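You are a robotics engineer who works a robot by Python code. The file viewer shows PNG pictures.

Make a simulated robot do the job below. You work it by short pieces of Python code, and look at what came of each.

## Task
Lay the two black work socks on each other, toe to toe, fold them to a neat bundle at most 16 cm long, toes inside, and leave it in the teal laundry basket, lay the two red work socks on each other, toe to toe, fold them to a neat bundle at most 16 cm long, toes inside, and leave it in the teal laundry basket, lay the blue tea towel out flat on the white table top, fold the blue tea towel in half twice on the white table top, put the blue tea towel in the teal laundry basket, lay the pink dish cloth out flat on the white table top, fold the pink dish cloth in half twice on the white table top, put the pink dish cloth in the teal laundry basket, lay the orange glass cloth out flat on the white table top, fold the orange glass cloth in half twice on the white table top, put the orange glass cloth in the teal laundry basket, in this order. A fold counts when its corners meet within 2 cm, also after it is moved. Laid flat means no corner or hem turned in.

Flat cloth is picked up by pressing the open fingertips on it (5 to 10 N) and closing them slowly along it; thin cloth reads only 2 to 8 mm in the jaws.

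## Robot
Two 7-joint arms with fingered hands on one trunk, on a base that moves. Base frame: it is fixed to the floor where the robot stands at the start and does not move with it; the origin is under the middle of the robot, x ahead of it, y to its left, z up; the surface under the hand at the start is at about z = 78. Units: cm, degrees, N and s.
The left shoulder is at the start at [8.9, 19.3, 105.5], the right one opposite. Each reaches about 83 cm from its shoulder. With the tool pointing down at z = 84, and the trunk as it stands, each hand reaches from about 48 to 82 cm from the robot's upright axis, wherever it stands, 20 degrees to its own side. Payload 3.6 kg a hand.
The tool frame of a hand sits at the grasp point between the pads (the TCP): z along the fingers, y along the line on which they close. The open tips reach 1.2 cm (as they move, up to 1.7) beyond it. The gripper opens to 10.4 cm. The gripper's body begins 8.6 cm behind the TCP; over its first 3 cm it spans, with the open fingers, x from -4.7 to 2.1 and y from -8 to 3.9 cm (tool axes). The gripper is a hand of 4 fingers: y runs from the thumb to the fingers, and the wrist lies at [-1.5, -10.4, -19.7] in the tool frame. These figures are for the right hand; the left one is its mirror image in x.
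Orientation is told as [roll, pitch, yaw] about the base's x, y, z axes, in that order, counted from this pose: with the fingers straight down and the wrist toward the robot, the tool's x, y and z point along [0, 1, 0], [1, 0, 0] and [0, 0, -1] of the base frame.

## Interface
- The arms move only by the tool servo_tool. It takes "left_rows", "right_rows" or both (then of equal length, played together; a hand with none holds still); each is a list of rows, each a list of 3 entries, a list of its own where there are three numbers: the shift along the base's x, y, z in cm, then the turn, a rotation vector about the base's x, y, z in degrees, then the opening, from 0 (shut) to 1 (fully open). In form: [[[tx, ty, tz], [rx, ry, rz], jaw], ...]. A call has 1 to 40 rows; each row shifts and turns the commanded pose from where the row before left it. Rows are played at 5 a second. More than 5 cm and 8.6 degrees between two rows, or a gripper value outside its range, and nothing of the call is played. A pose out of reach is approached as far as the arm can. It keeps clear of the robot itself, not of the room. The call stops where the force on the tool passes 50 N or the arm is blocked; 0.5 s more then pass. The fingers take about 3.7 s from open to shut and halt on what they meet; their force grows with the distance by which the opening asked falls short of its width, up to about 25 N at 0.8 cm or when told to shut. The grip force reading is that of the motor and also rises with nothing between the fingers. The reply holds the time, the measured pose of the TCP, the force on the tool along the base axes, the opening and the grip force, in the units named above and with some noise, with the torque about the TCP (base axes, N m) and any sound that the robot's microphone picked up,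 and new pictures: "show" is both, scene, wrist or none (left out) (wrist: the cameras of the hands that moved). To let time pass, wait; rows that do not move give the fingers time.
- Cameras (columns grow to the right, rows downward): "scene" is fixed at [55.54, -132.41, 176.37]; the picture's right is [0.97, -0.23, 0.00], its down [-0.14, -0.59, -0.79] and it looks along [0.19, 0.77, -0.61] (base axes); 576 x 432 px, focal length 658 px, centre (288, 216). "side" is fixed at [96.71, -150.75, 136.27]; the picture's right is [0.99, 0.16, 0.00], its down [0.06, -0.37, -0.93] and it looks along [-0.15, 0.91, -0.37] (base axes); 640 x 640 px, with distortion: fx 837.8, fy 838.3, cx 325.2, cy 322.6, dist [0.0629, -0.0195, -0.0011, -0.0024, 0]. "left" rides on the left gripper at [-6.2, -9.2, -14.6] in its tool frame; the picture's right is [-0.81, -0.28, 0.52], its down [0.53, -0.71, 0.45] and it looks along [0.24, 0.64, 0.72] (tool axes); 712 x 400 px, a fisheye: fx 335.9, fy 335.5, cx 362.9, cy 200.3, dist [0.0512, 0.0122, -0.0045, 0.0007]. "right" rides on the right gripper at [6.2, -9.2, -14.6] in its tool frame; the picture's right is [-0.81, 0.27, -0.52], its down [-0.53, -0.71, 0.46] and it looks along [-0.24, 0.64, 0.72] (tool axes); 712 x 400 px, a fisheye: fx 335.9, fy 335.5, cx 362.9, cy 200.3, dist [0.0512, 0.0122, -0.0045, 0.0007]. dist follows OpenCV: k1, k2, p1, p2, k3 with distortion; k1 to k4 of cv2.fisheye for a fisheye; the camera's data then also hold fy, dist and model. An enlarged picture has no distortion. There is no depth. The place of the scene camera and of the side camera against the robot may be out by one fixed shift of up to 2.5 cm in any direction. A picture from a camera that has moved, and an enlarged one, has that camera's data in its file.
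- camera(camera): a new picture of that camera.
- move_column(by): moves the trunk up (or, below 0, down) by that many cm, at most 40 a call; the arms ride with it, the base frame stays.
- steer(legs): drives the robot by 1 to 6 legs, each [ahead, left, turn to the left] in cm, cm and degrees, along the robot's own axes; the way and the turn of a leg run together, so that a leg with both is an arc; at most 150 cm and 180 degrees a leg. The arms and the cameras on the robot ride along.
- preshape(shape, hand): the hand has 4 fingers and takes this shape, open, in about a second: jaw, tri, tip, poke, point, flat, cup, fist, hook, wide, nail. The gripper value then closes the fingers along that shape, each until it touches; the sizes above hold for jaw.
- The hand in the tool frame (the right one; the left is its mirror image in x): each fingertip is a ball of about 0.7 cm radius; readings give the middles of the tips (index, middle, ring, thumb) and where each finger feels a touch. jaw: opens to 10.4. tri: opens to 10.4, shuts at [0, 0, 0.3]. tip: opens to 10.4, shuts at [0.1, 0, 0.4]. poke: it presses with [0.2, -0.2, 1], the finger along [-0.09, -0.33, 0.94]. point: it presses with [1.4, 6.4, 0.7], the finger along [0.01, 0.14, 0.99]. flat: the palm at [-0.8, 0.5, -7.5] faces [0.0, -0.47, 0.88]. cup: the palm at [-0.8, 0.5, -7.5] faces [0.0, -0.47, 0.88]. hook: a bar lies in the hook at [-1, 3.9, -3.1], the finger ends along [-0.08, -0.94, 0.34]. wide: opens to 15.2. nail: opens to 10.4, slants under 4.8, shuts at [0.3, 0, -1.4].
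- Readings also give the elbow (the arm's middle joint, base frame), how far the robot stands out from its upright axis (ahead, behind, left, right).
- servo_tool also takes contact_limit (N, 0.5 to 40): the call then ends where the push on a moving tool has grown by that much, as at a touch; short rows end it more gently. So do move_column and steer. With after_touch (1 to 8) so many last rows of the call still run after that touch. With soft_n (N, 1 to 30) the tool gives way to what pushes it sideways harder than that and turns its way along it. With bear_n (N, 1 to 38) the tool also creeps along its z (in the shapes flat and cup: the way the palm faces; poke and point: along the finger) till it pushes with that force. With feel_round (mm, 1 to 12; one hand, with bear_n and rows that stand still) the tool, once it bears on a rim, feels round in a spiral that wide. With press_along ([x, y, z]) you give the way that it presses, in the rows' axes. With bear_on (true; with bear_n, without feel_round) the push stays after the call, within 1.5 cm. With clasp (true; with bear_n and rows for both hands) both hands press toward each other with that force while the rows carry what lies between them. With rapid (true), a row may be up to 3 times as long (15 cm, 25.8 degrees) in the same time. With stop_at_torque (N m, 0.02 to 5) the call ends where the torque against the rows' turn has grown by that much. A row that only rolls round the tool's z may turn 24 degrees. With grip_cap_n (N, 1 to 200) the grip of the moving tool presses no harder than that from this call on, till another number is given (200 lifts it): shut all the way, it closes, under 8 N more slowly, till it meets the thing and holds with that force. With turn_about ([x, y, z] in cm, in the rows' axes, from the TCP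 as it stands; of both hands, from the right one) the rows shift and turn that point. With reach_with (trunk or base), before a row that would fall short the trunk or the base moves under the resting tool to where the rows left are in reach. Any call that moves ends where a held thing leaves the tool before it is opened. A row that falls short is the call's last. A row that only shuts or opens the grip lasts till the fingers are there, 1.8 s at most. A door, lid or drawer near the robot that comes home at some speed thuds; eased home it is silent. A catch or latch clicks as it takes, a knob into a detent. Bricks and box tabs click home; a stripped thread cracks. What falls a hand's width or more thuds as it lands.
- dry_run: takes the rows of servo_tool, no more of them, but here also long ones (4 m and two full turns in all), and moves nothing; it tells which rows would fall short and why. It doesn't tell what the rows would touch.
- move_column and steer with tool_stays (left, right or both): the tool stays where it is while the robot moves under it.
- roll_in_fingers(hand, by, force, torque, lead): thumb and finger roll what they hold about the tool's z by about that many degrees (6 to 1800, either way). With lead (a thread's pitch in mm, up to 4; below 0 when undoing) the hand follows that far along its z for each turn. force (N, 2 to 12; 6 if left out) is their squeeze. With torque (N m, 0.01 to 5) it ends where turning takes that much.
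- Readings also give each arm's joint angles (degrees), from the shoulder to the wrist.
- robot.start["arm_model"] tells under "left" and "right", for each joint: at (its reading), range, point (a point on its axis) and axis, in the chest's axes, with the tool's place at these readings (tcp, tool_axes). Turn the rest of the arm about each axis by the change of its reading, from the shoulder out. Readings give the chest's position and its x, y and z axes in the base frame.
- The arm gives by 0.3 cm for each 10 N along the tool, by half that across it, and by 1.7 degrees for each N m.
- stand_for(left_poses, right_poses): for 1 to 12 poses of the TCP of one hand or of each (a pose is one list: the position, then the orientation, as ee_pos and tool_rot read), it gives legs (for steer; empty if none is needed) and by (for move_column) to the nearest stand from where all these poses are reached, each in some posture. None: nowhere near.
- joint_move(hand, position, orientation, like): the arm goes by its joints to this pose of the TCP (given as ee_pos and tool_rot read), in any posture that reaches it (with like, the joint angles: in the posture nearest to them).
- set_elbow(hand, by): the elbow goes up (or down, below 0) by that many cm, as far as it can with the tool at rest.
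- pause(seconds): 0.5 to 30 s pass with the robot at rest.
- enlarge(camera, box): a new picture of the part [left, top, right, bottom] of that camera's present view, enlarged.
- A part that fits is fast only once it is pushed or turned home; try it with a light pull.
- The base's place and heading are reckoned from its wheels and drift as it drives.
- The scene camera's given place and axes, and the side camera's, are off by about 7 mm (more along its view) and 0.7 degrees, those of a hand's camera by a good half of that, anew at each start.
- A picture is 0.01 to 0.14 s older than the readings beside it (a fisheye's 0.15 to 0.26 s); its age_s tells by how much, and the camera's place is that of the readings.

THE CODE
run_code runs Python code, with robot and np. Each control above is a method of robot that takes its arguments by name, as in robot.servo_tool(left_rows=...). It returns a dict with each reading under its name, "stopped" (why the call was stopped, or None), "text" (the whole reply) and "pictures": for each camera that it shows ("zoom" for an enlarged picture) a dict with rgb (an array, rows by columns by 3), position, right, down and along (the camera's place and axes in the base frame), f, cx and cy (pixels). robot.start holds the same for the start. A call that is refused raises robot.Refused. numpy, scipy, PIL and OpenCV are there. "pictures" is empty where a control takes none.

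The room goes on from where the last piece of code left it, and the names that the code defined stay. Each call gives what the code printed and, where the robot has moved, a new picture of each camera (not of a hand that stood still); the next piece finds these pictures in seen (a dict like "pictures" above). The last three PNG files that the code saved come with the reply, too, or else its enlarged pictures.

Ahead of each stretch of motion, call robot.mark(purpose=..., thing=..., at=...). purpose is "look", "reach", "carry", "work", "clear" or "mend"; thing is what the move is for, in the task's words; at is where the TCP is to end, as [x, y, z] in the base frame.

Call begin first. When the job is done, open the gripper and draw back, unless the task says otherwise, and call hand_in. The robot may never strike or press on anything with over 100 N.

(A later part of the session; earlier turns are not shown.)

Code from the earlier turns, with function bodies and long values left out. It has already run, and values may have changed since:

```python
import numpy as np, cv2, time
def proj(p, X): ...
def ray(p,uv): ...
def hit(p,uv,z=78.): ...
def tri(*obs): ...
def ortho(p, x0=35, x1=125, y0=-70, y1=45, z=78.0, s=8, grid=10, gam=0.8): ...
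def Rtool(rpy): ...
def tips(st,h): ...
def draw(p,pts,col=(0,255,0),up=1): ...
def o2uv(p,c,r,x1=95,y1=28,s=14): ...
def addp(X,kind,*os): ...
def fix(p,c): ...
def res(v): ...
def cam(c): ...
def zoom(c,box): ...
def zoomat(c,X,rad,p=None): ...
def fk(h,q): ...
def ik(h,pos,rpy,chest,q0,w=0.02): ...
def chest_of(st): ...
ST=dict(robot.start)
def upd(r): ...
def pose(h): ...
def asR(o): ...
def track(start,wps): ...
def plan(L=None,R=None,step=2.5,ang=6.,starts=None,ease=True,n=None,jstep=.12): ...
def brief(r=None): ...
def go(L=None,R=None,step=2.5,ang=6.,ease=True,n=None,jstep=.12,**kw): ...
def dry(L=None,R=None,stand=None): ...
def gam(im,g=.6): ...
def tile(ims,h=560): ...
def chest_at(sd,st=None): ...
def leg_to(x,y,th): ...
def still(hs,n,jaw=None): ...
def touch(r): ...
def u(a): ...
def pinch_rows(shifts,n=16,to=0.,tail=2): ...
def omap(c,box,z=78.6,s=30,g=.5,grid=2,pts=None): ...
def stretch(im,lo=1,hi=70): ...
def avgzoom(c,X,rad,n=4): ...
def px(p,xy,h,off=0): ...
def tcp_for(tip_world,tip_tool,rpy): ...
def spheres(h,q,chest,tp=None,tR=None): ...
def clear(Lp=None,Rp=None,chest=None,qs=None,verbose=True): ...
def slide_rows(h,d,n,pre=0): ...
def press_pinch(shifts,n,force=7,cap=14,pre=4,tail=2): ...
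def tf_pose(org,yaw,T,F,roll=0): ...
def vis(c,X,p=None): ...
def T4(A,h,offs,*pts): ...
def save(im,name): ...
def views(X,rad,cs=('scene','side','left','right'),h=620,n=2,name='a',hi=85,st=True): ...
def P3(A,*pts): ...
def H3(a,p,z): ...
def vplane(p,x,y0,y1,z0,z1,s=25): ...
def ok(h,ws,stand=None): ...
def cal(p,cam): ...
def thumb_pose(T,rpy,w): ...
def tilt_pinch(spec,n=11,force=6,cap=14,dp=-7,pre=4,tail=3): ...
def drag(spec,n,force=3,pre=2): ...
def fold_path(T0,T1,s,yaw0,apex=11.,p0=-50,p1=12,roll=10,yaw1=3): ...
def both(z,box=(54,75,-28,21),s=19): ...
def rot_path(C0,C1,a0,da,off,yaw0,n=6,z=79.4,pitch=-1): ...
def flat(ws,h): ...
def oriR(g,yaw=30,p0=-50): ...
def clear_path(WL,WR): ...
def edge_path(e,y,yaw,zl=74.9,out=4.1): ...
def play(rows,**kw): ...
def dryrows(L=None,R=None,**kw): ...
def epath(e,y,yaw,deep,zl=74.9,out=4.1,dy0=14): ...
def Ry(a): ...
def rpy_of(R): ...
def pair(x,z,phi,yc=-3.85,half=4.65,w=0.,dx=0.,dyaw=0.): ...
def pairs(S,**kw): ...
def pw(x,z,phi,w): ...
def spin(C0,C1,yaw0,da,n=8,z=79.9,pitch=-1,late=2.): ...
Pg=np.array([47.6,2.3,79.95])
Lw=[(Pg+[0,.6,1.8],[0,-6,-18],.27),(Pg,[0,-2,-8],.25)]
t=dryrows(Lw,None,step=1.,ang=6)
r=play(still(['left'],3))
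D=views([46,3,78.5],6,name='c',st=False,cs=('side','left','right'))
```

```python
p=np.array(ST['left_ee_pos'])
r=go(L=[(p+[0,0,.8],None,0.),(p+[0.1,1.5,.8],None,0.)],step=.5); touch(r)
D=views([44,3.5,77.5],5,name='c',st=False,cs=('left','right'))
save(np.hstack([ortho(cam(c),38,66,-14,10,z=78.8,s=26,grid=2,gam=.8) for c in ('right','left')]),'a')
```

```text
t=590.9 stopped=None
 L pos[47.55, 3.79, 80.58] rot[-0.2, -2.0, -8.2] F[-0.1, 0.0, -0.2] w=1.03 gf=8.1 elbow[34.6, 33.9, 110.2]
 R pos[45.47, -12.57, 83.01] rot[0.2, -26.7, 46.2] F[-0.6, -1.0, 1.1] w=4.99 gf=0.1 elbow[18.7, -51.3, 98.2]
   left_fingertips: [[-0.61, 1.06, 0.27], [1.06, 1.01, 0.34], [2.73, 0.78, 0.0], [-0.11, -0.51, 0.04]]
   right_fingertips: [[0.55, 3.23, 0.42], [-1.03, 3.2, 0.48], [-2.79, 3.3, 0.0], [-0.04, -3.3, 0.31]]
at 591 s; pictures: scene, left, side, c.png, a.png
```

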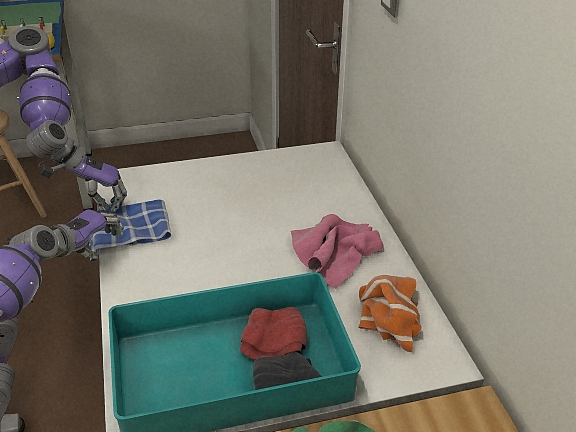

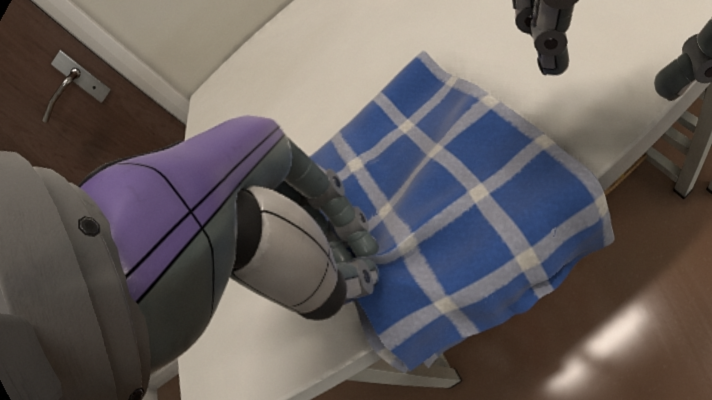

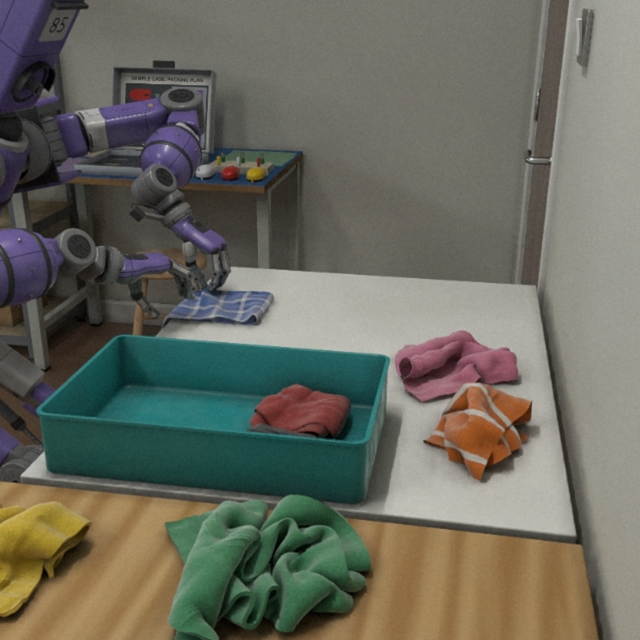

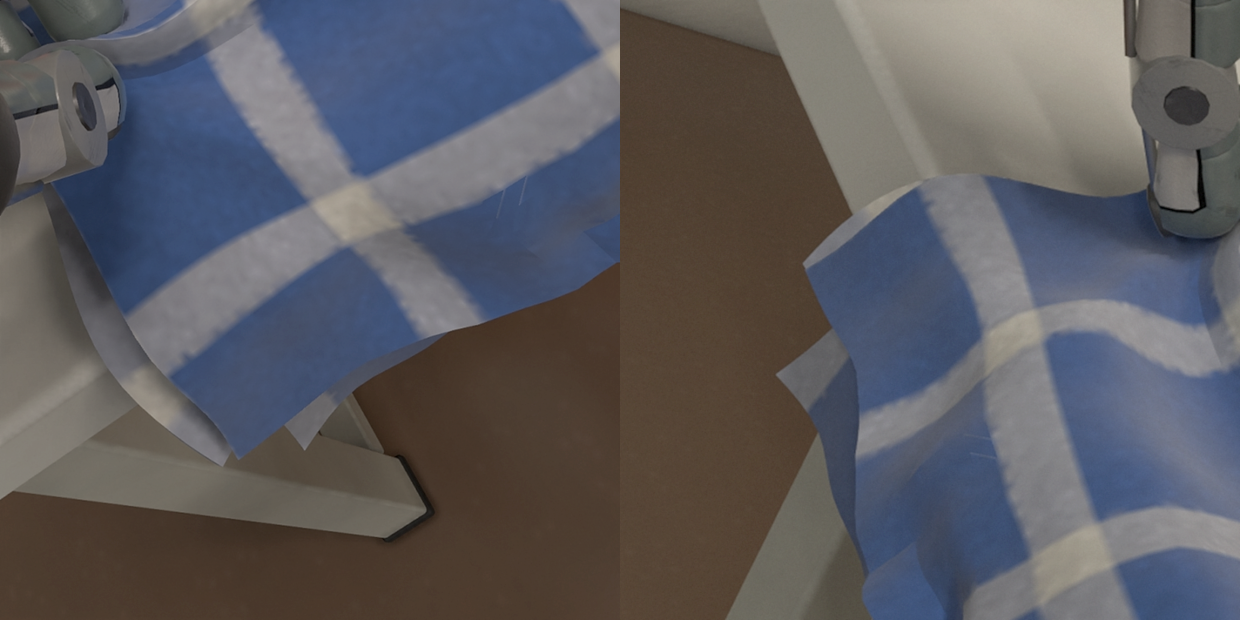

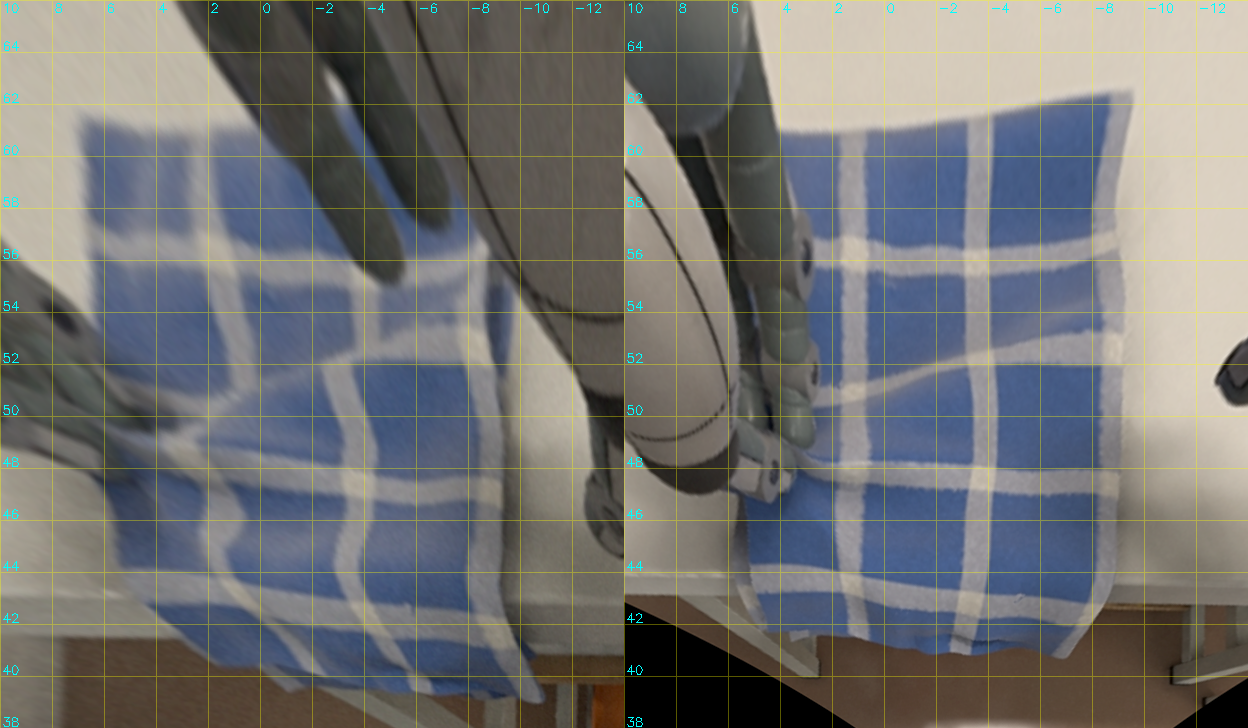

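```python
for n_,a,b in (('L2',(225,465),(803,262)),('L3',(304,449),(777,375)),('L4',(238,459),(806,265))): print(n_,P3(D,a,b))
p=np.array(ST['left_ee_pos'])
Lw=[(p+[0,0,-.6],None,0.),(p+[0,0,-.6],None,.2),(p+[.5,-.5,2.],None,.4),((52.3,-2.2,82.6),[0,-1,2],.76)]
Rw=[(None,None,None),(None,None,None),((45.5,-15,83.5),None,None),((45.5,-21,84),[0,-27,42],None)]
t=dryrows(Lw,Rw,step=1.5,ang=6,jstep=.1); print(t)
if 'every row' in t:
    r=go(L=Lw,R=Rw,step=1.5,ang=6,jstep=.1); touch(r)
    D=views([50,-2,78.5],13,name='c',st=False,cs=('scene','side','right'))
    save(np.hstack([ortho(cam(c),38,66,-14,10,z=78.8,s=24,grid=2,gam=.8) for c in ('right','left')]+[omap('scene',(38,66,-14,10),z=78.8,s=24,g=.8,grid=2)]),'a')
```

```text
L2 (array([42.37,  5.65, 76.21]), [0.08, 0.08])
L3 (array([42.39,  4.88, 74.38]), [0.08, 0.08])
L4 (array([42.29,  5.35, 76.35]), [0.08, 0.08])
N=11 every row is in reach
t=594.3 stopped=None
 L pos[52.32, -2.24, 82.61] rot[0.0, -1.0, 1.9] F[-0.3, 0.3, -0.1] w=7.81 gf=0.0 elbow[38.3, 26.1, 111.7]
 R pos[45.5, -21.0, 83.98] rot[-0.2, -27.2, 42.0] F[-0.9, -0.8, 1.0] w=4.99 gf=0.1 elbow[12.4, -53.6, 103.8]
   left_fingertips: [[-0.6, 4.62, 0.4], [1.14, 4.61, 0.36], [2.79, 4.6, 0.17], [0.14, -4.6, 0.32]]
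   right_fingertips: [[0.55, 3.23, 0.42], [-1.03, 3.2, 0.48], [-2.79, 3.3, 0.0], [-0.04, -3.3, 0.31]]
at 594 s; pictures: scene, right, left, side, c.png, a.png
```

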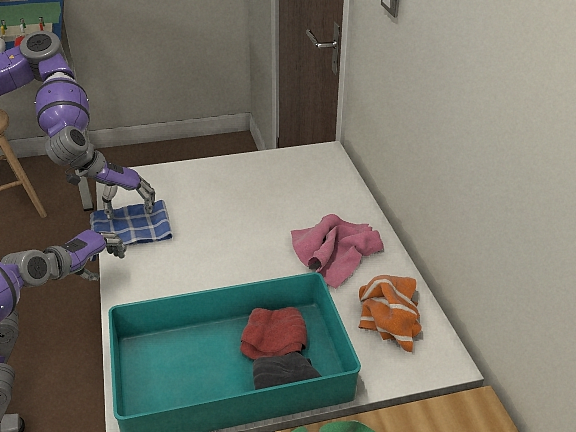

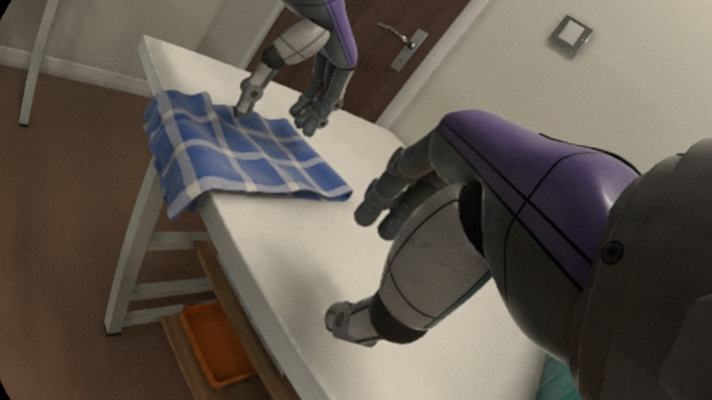

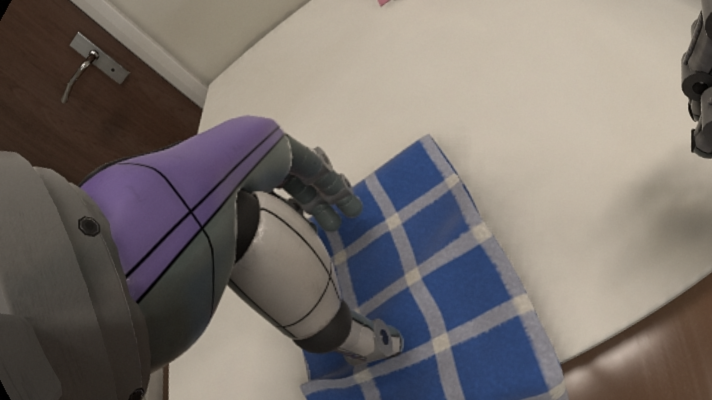

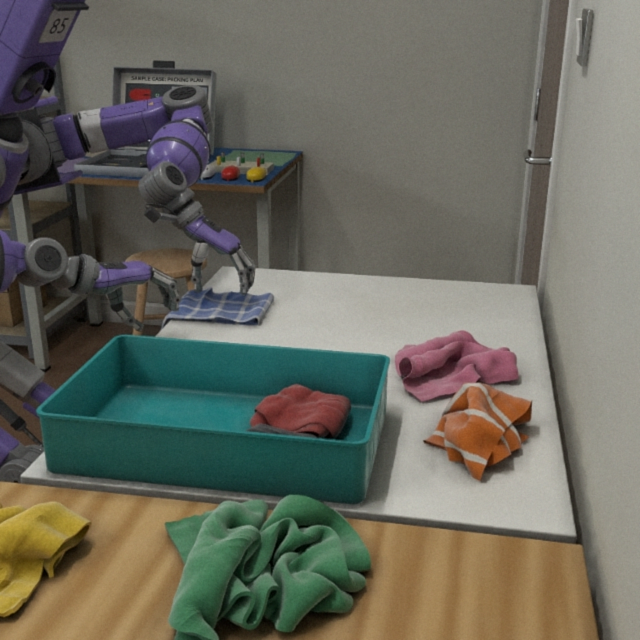

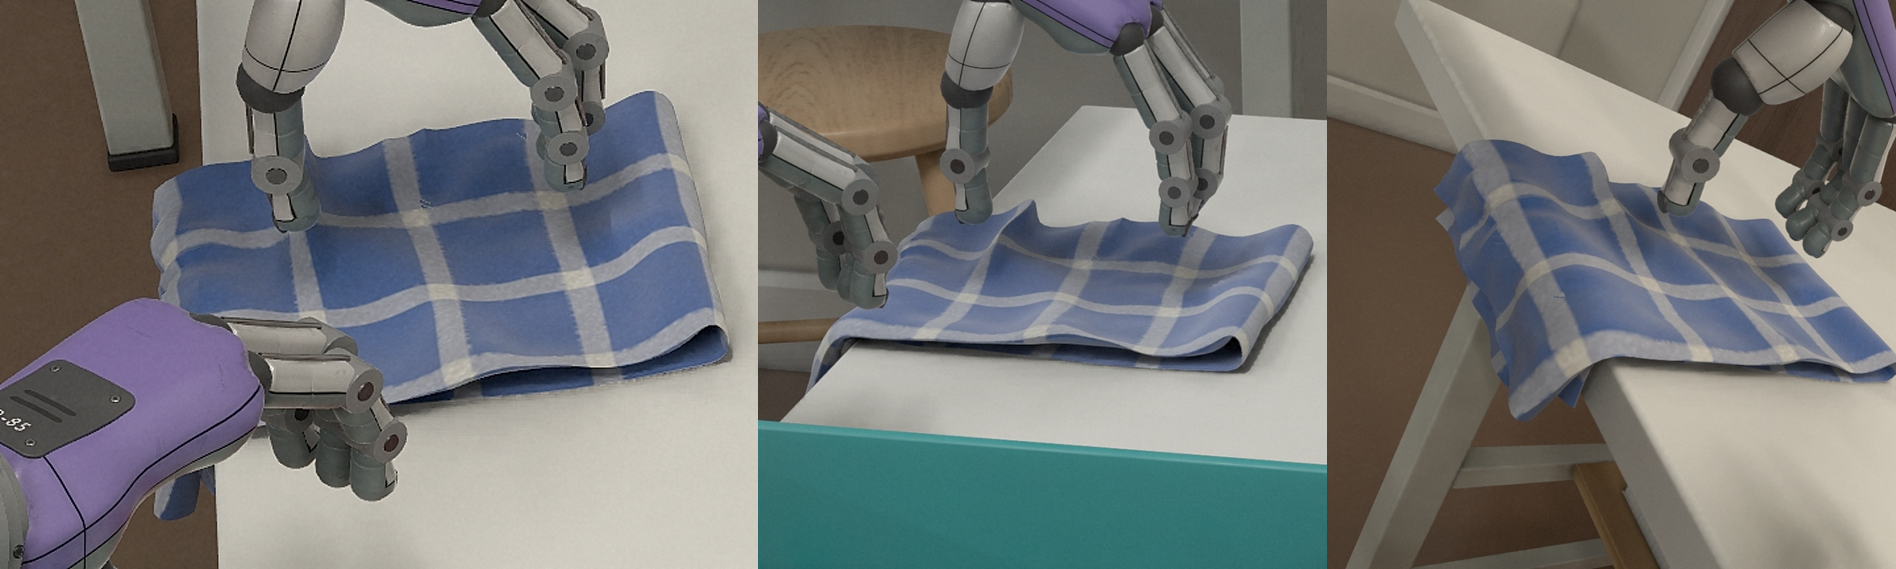

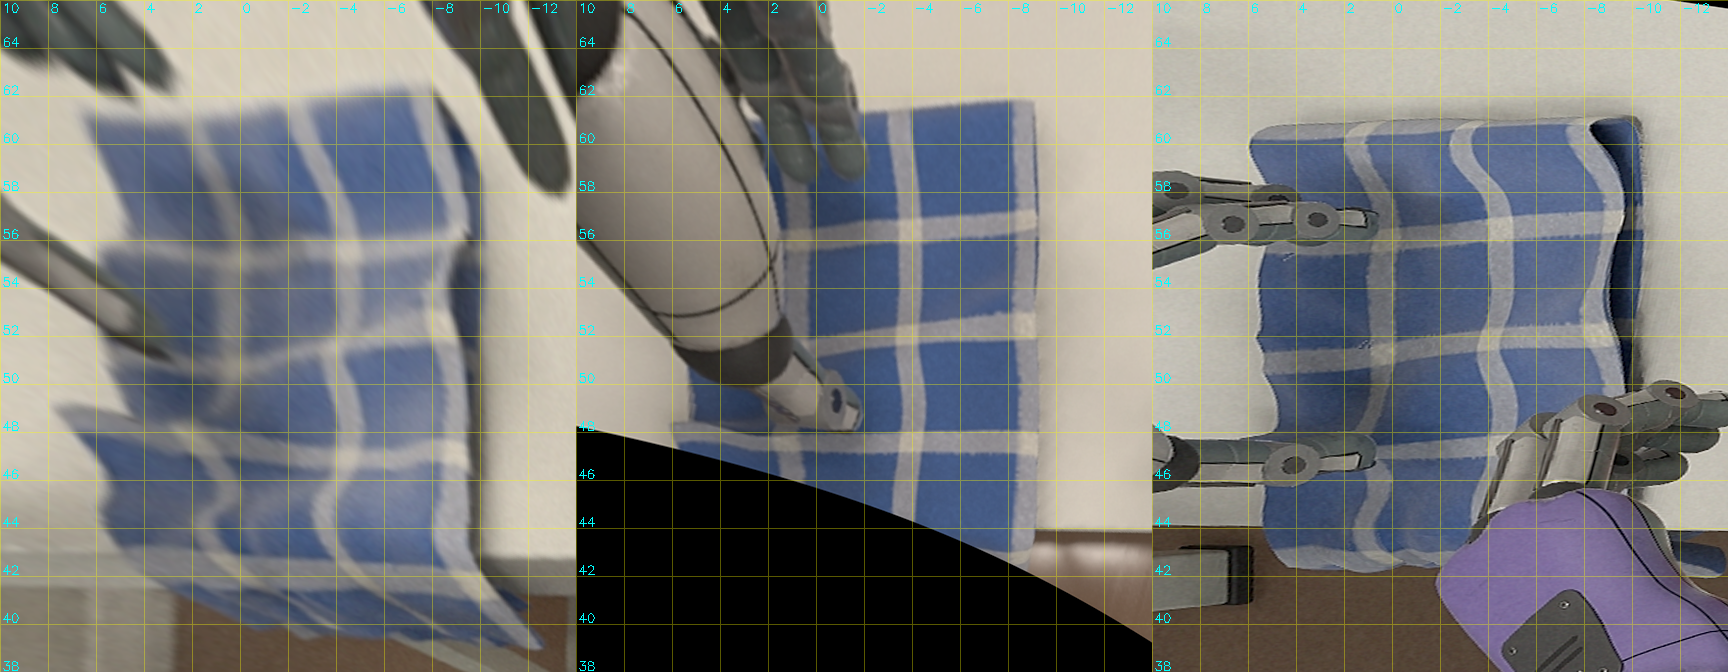

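```python
A=views([42.6,5,76],3.5,name='b',st=False,cs=('scene','side','right'))
B=views([42.8,-9.5,76],3.5,name='c',st=False,cs=('scene','side','right'))
```

```text
at 594 s; pictures: b.png, c.png
```

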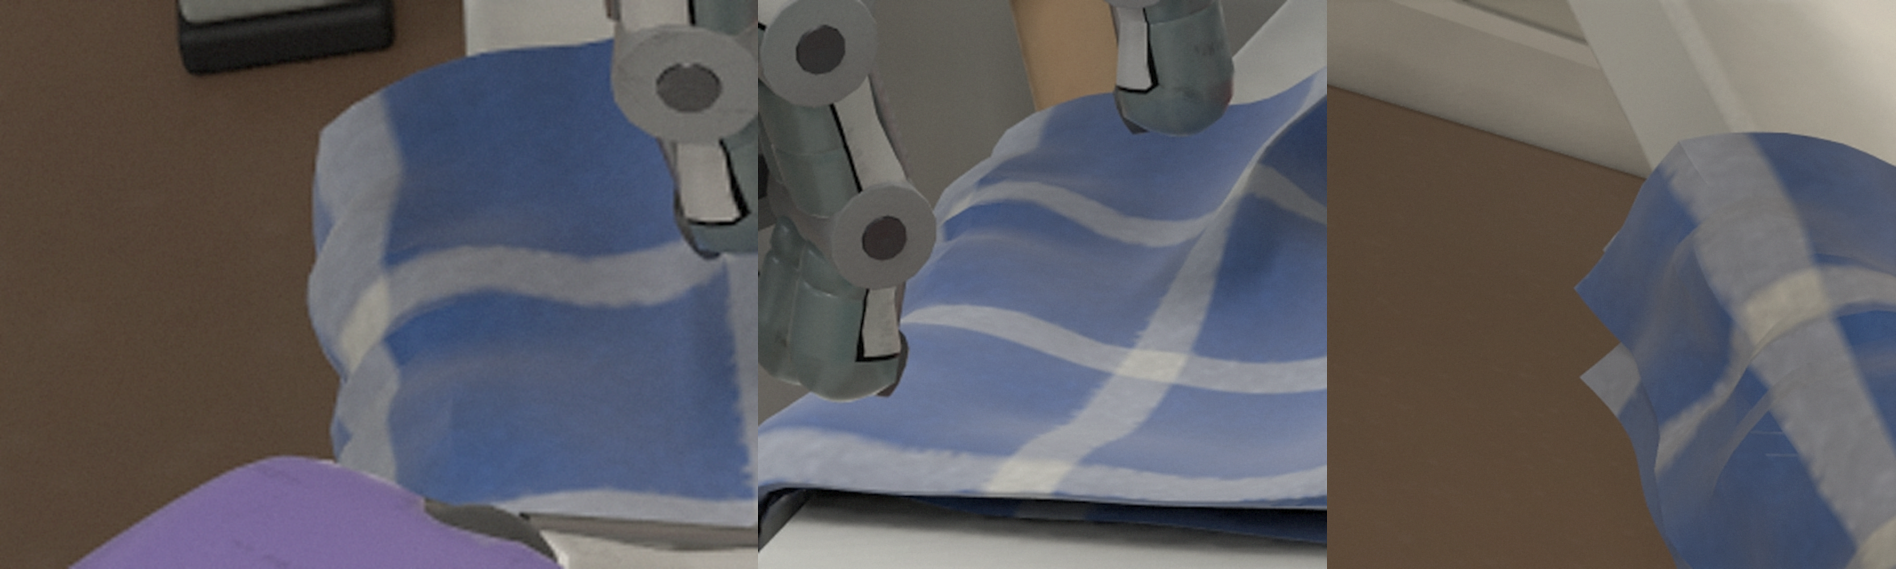

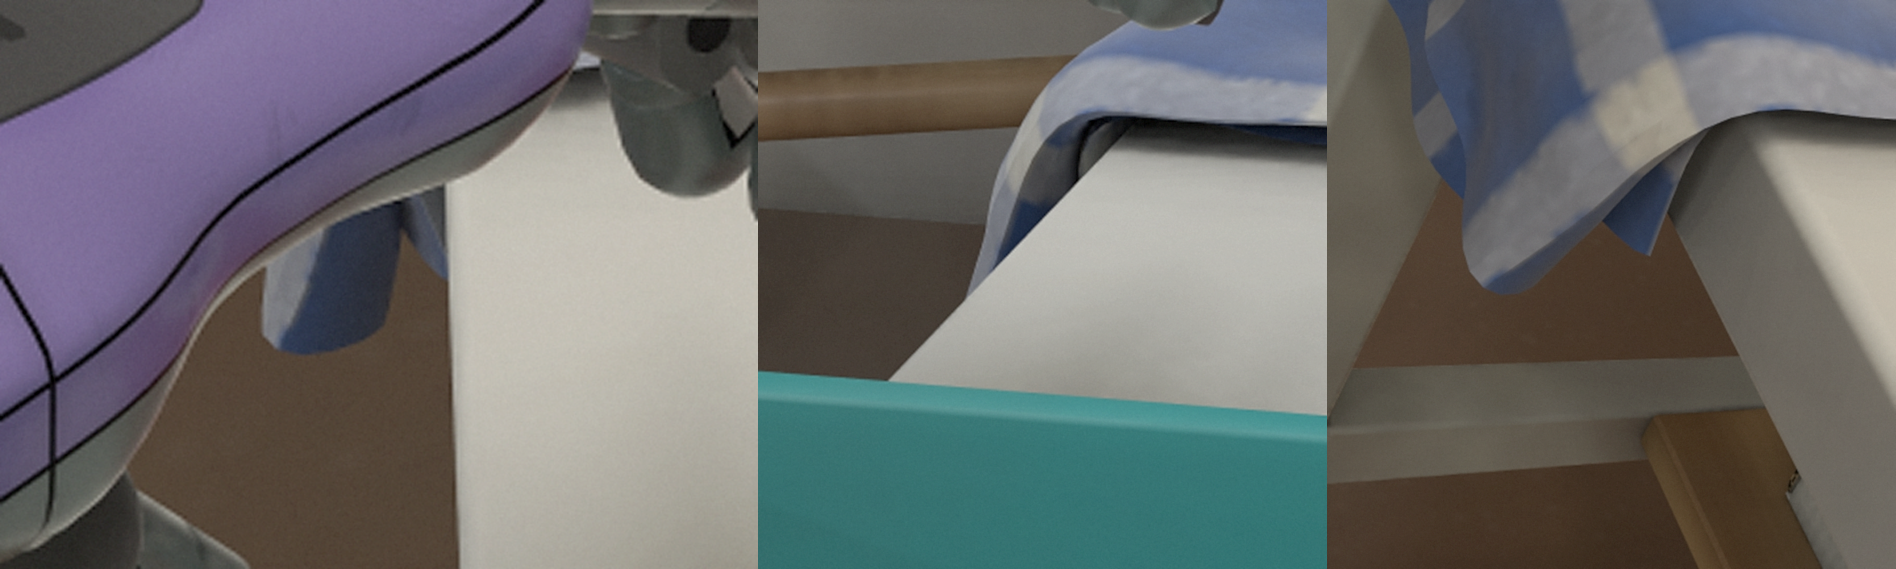

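```python
print('bottom',P3(B,(448,280),None,(1650,254)),'top',P3(B,(285,352),None,(1492,290)))
C=views([52,-9,78.5],10,name='b',st=False,cs=('scene','side'),hi=95)
save(gam(avgzoom('right',[50,-9,78.5],10,2)['rgb'],.7),'c')
```

```text
bottom (array([43.43, -8.66, 75.27]), [0.07, 0.07]) top (array([41.56, -8.8 , 74.75]), [0.08, 0.08])
at 594 s; pictures: b.png, c.png
```

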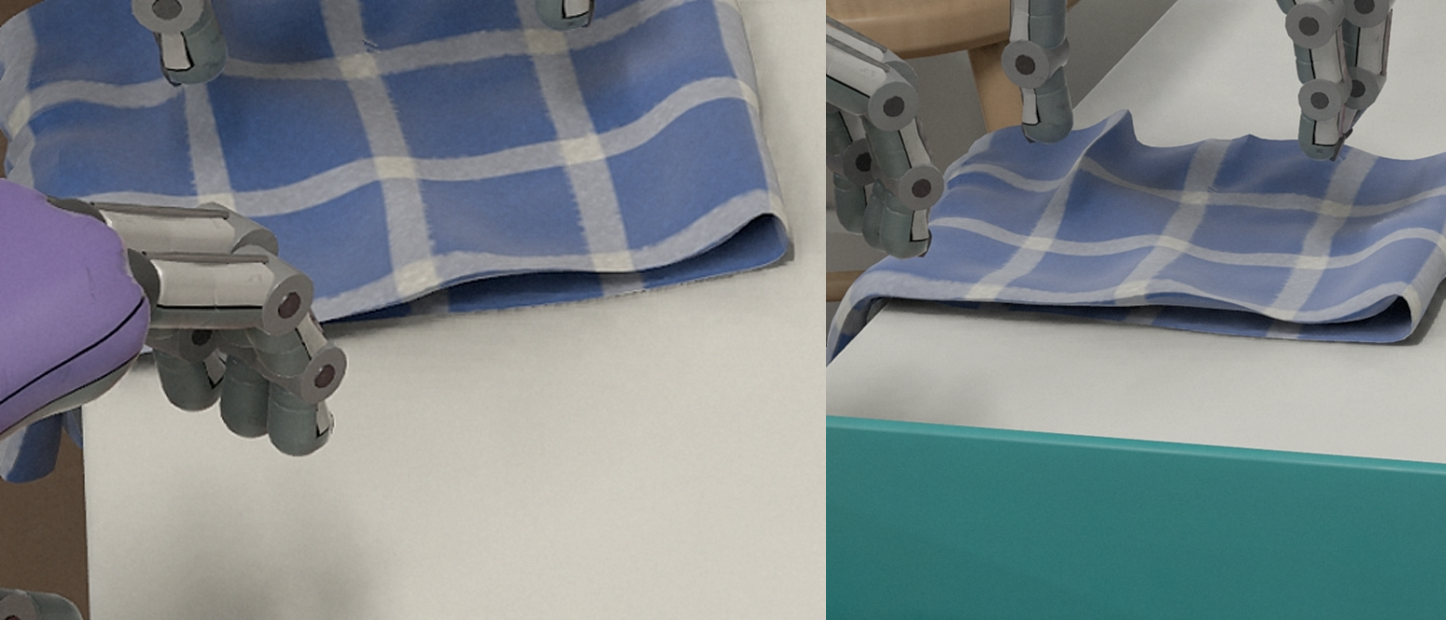

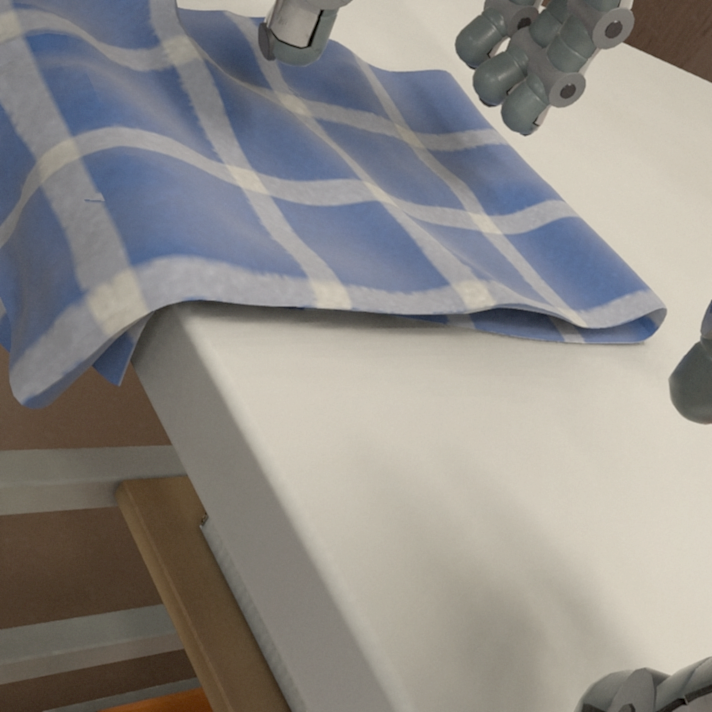

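```python
robot.mark(purpose='mend',thing='blue tea towel',at=[56,-2.5,79.5])
r=go(L=[((53.3,-2.5,81.5),[0,-1,0],.66),((53.3,-2.5,79.65),[0,-1,0],.66)],step=1.,jstep=.05)
r=play(still(['left'],3),bear_n=3.5); brief()
p=np.array(ST['left_ee_pos'])
r=go(L=[(p+[2.7,0,0],None,.70)],n=6,bear_n=3.5); touch(r)
A=views([43.5,5,78.3],3.5,name='b',st=False,cs=('scene','side','right'))
B=views([43.5,-8,78.3],3.5,name='c',st=False,cs=('scene','side','right'))
```

```text
t=595.9 stopped=None
 L pos[53.28, -2.46, 79.65] rot[0.0, -0.9, 0.2] F[-0.2, 0.2, 0.0] w=6.91 gf=0.1 elbow[38.8, 25.8, 109.6]
 R pos[45.49, -20.97, 83.97] rot[-0.2, -27.2, 42.1] F[-0.7, -1.0, 1.0] w=4.99 gf=0.1 elbow[12.4, -53.6, 103.8]
t=596.6 stopped=None
 L pos[53.3, -2.47, 79.43] rot[0.0, -1.0, 0.2] F[0.2, 0.4, 3.6] w=6.91 gf=0.0 elbow[38.8, 25.7, 109.4]
 R pos[45.47, -20.97, 83.98] rot[-0.2, -27.2, 42.1] F[-0.6, -0.8, 1.0] w=4.99 gf=0.0 elbow[12.4, -53.6, 103.8]
t=598.4 stopped=None
 L pos[55.97, -2.51, 79.46] rot[-0.1, -0.8, 0.2] F[-1.0, 0.2, 4.4] w=5.87 gf=1.8 elbow[39.0, 25.4, 109.1]
 R pos[45.46, -20.97, 83.99] rot[-0.2, -27.2, 42.1] F[-0.7, -0.8, 1.1] w=4.99 gf=0.0 elbow[12.4, -53.6, 103.8]
   left_fingertips: [[-0.58, 3.42, 0.33], [1.09, 3.5, 0.44], [2.66, 3.2, 0.15], [-0.03, -3.67, 0.29]]
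   right_fingertips: [[0.55, 3.23, 0.42], [-1.03, 3.2, 0.48], [-2.79, 3.3, 0.0], [-0.04, -3.3, 0.31]]
at 598 s; pictures: scene, left, side, b.png, c.png
```

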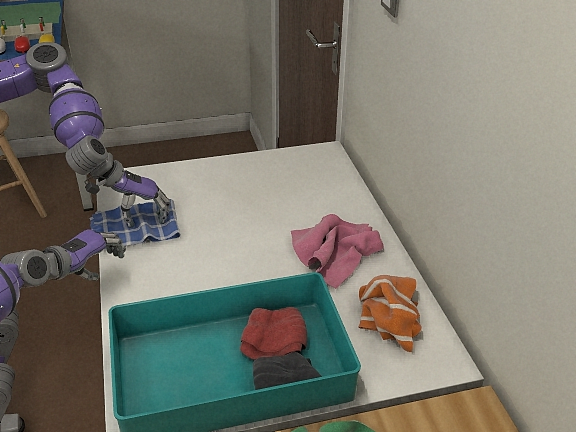

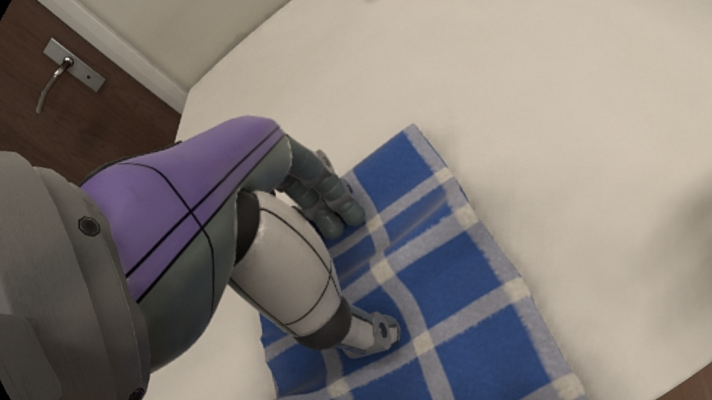

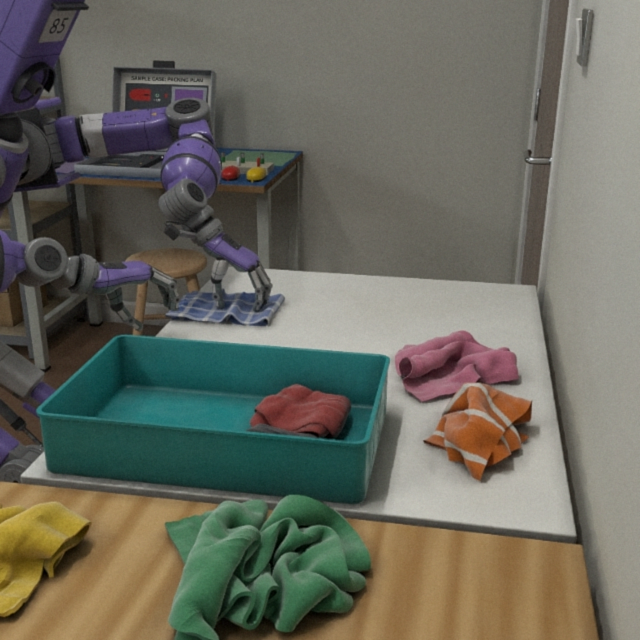

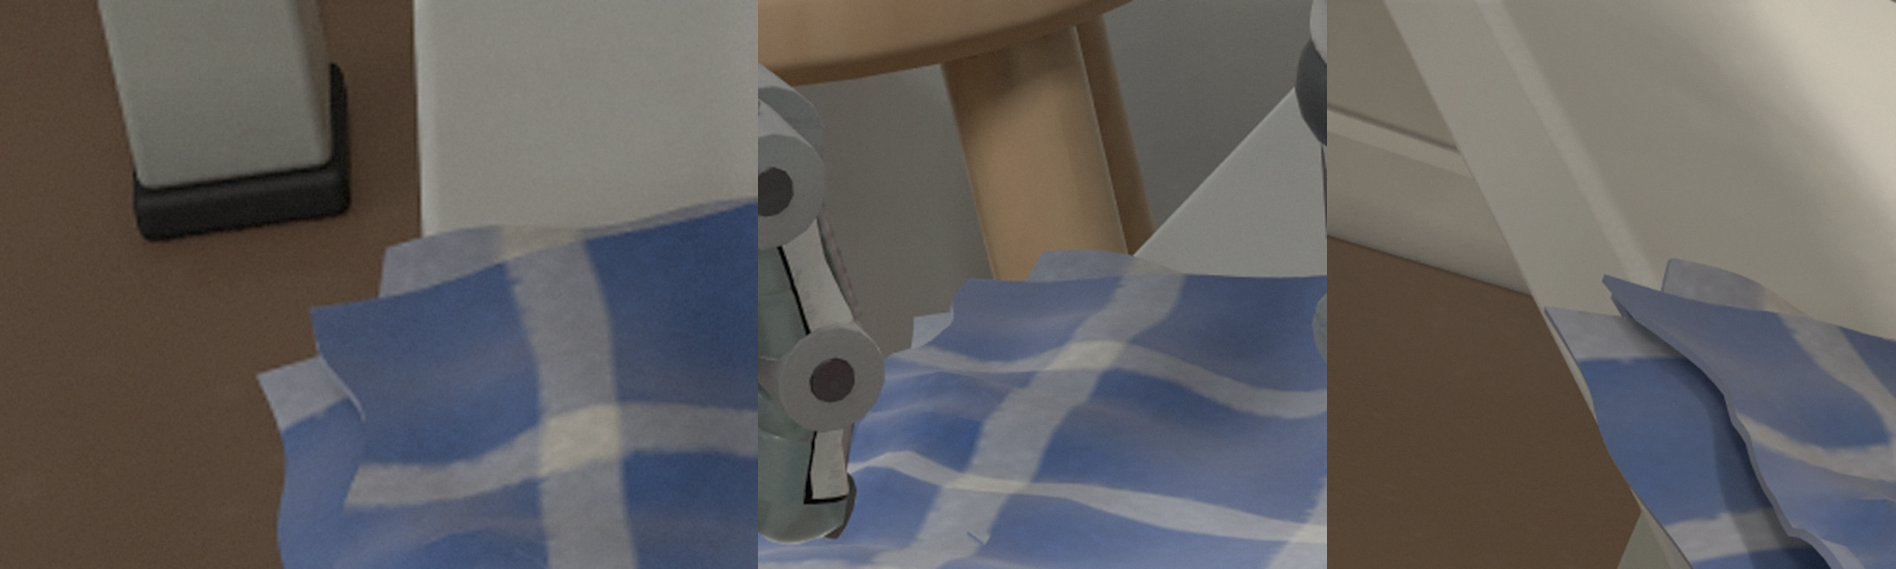

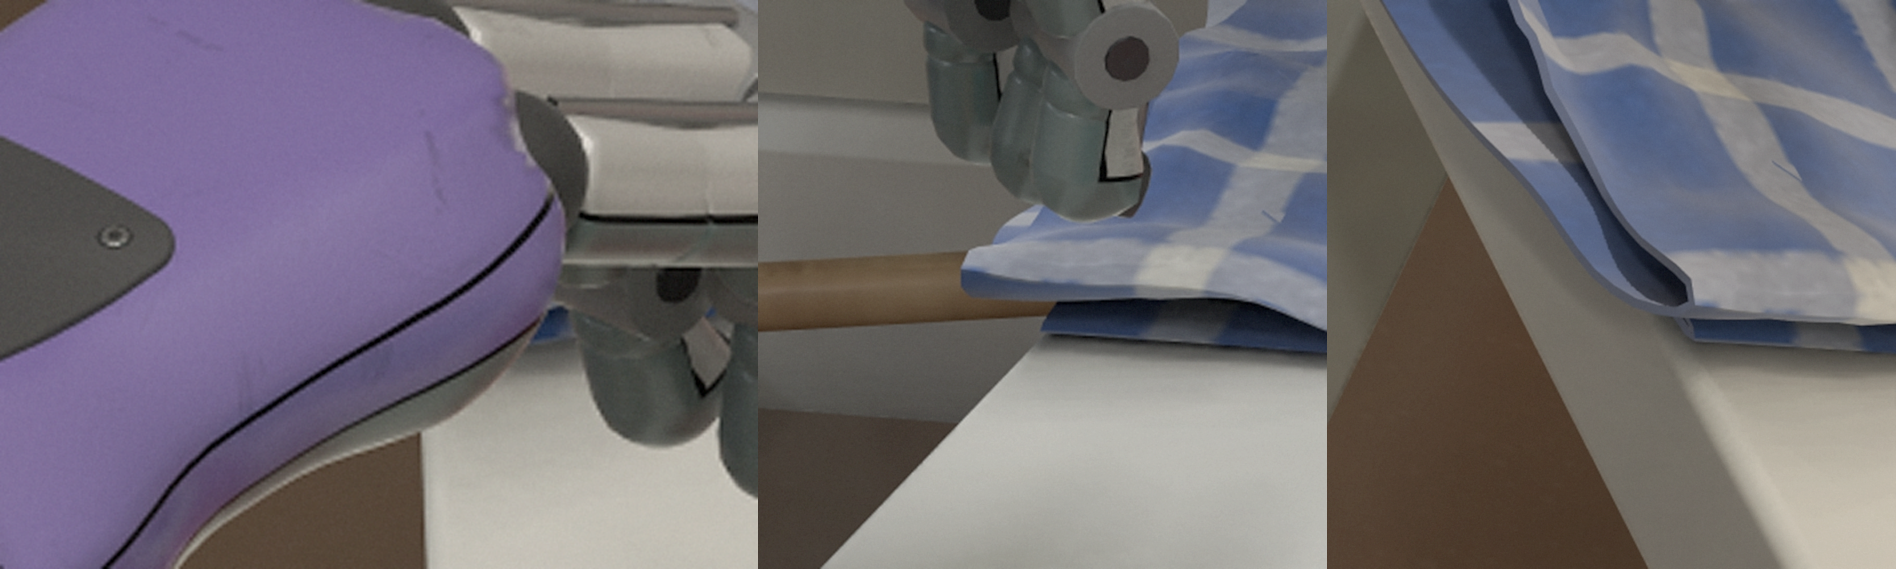

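```python
for n_,a,b,c in (('L2',(385,247),(1045,252),(1670,259)),('L4',(311,309),(970,280),(1604,276)),('L3',(258,375),(914,317),(1545,308))): print(n_,P3(A,a,b,c))
print('crease bottom',P3(B,None,(1042,328),(1690,335)),'top',P3(B,None,(962,275),(1690,300)))
p=np.array(ST['left_ee_pos'])
r=go(L=[(p+[.85,0,0],None,.735)],n=4,bear_n=2.5); touch(r)
p=np.array(ST['left_ee_pos'])
Lw=[(p+[0,0,2.2],None,None),((49,4.5,83.5),[0,-22,-38],.5)]
Rw=[(None,None,None),((46,-11.5,83.),[0,-27,46],.47)]
t=dryrows(Lw,Rw,step=2,ang=6); print(t)
if 'every row' in t:
    r=go(L=Lw,R=Rw,step=2,ang=6)
    D=views([52,-2,78.5],13,name='c',st=False)
    A=views([43.5,4,78.3],4,name='b',st=False)
```

```text
L2 (array([43.64,  4.84, 78.94]), [0.01, 0.0, 0.01])
L4 (array([42.71,  4.18, 78.69]), [0.03, 0.02, 0.03])
L3 (array([42.  ,  3.64, 78.25]), [0.03, 0.01, 0.03])
crease bottom (array([43.83, -8.91, 78.08]), [0.05, 0.05]) top (array([43.04, -9.62, 79.14]), [0.11, 0.11])
t=599.7 stopped=None
 L pos[56.87, -2.48, 79.39] rot[0.0, -0.9, 0.3] F[-0.4, 0.3, 2.4] w=7.65 gf=0.1 elbow[39.0, 25.2, 108.9]
 R pos[45.48, -20.97, 83.98] rot[-0.2, -27.2, 42.1] F[-0.7, -1.0, 0.9] w=4.99 gf=0.0 elbow[12.4, -53.6, 103.8]
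   left_fingertips: [[-0.56, 4.49, 0.35], [1.1, 4.72, 0.42], [2.68, 4.6, 0.0], [-0.03, -4.83, 0.22]]
   right_fingertips: [[0.55, 3.23, 0.42], [-1.03, 3.2, 0.48], [-2.79, 3.3, 0.0], [-0.04, -3.3, 0.31]]
N=10 every row is in reach
t=602.2 stopped=None
 L pos[48.97, 4.52, 83.43] rot[0.0, -22.2, -38.0] F[-0.2, 0.0, 0.0] w=5.15 gf=0.1 elbow[26.9, 41.9, 107.1]
 R pos[46.04, -11.5, 83.07] rot[0.4, -26.9, 45.5] F[-0.7, -1.2, 0.9] w=4.99 gf=0.0 elbow[19.9, -50.6, 97.4]
at 602 s; pictures: scene, right, left, side, c.png, b.png
```

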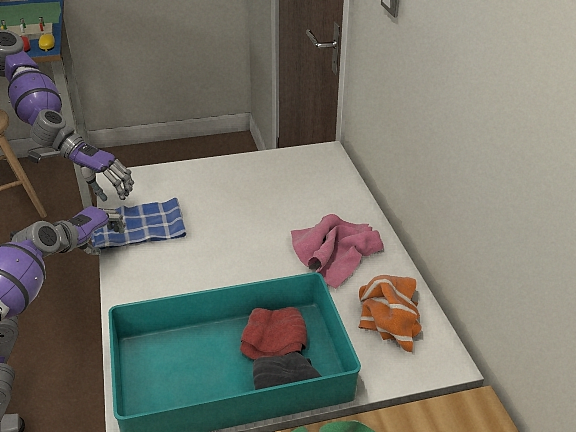

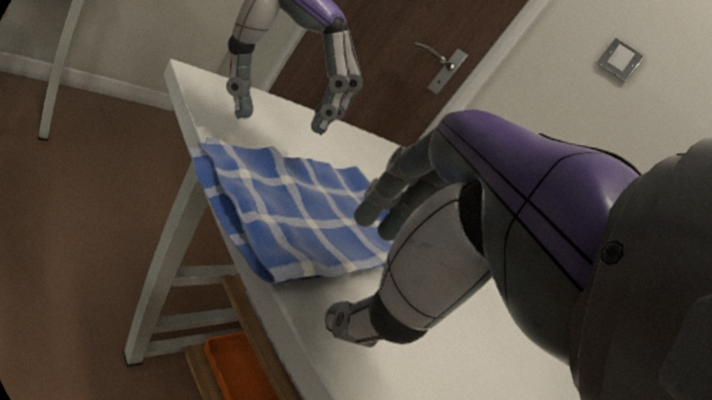

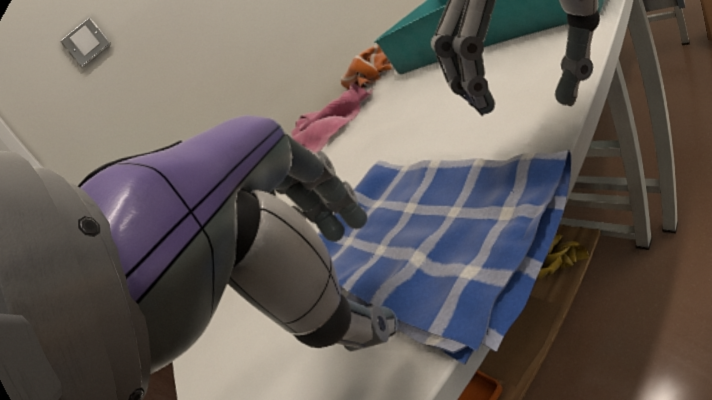

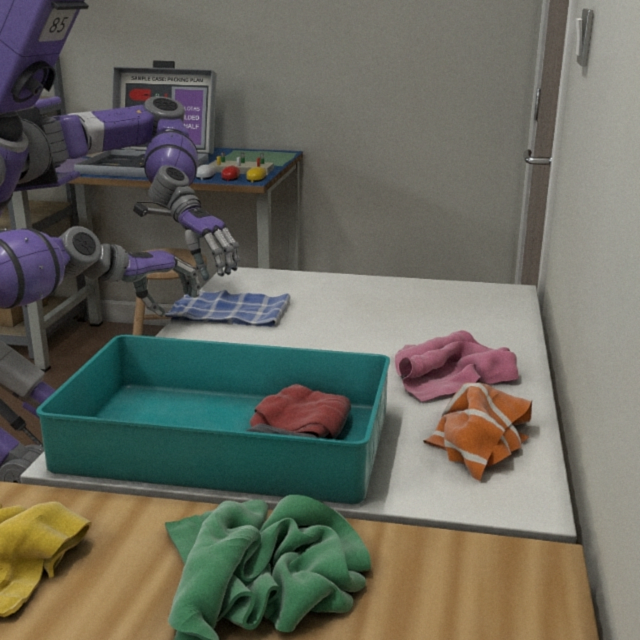

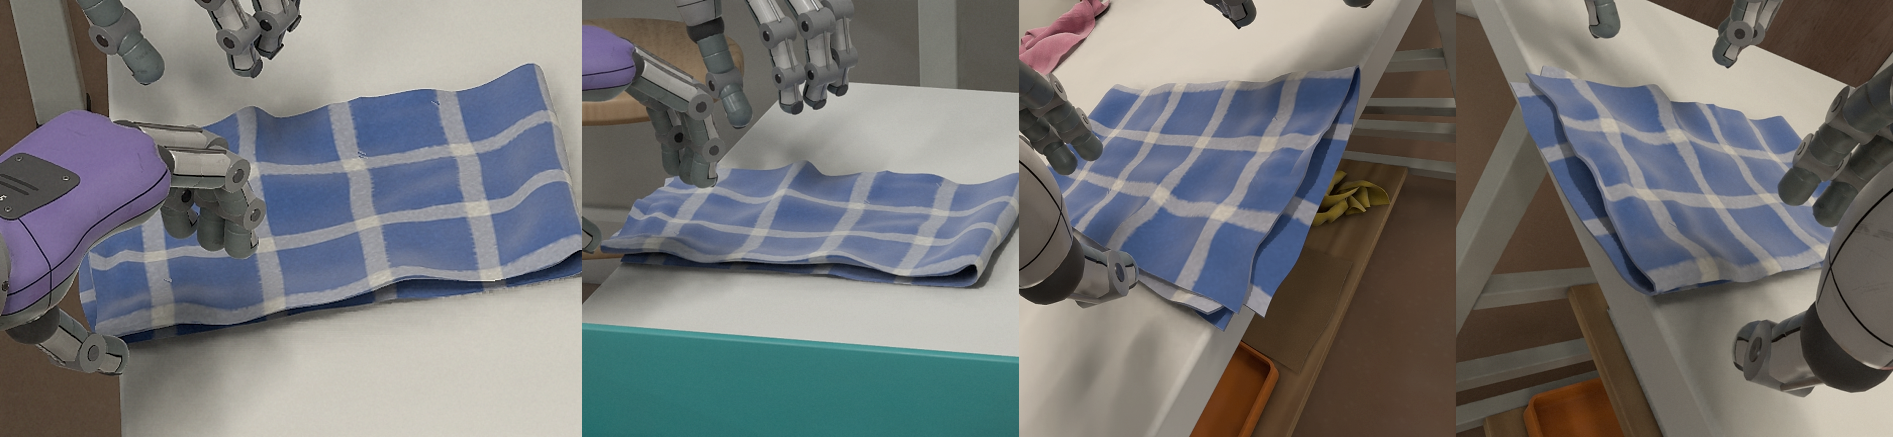

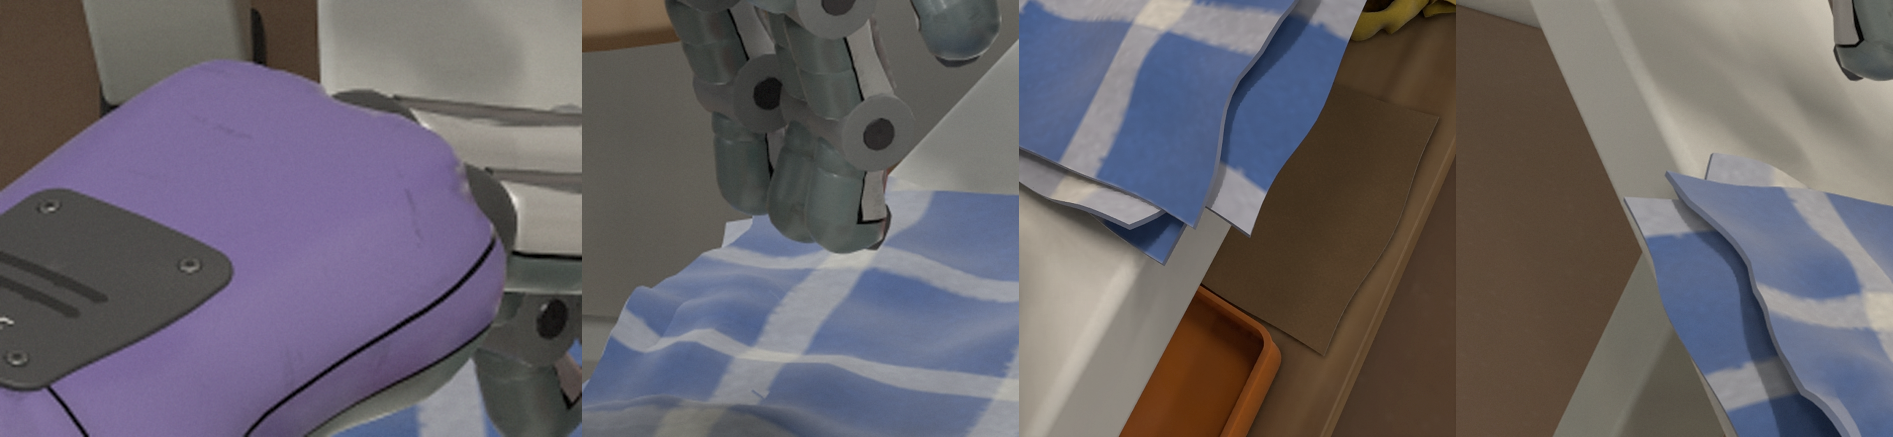

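```python
S=[((40.7,3.0,79.2),-38,4.4,-42),((40.8,2.5,76.9),-50,4.4,-36),((42.55,2.2,76.9),-50,4.4,-31),((42.6,2.2,78.0),-50,3.8,-31),((42.9,2.2,78.9),-50,3.2,-31)]
Lw=[thumb_pose(T,[0,p,yw],w) for T,p,w,yw in S]
t=dryrows(Lw,None,step=1.,ang=4.5,jstep=.06); print(t); clear_path(Lw,[(ST['right_ee_pos'],ST['right_tool_rot'])]*5)
if 'every row' in t:
    robot.mark(purpose='mend',thing='blue tea towel',at=[float(x) for x in Lw[-1][0]])
    r=go(L=Lw,step=1.,ang=4.5,jstep=.06); touch(r)
    A=views([43.5,3,79],4,name='b',st=False,cs=('side','left','right'))
```

```text
N=16 left hand would fall short: row 6 (row 6: joint 4 at its end (1 is at the shoulder); short by 1.0 cm and 2.0 degrees; another posture of the arm reaches the last pose; with reach_with the robot looks for a place from which the rows are in reach)
(6.2, 'fingers', 'fingers') (7.5, 'fingers', 'fingers') (6.7, 'fingers', 'fingers') (7.1, 'fingers', 'fingers') (7.3, 'fingers', 'fingers')
at 602 s; pictures: scene, side
```

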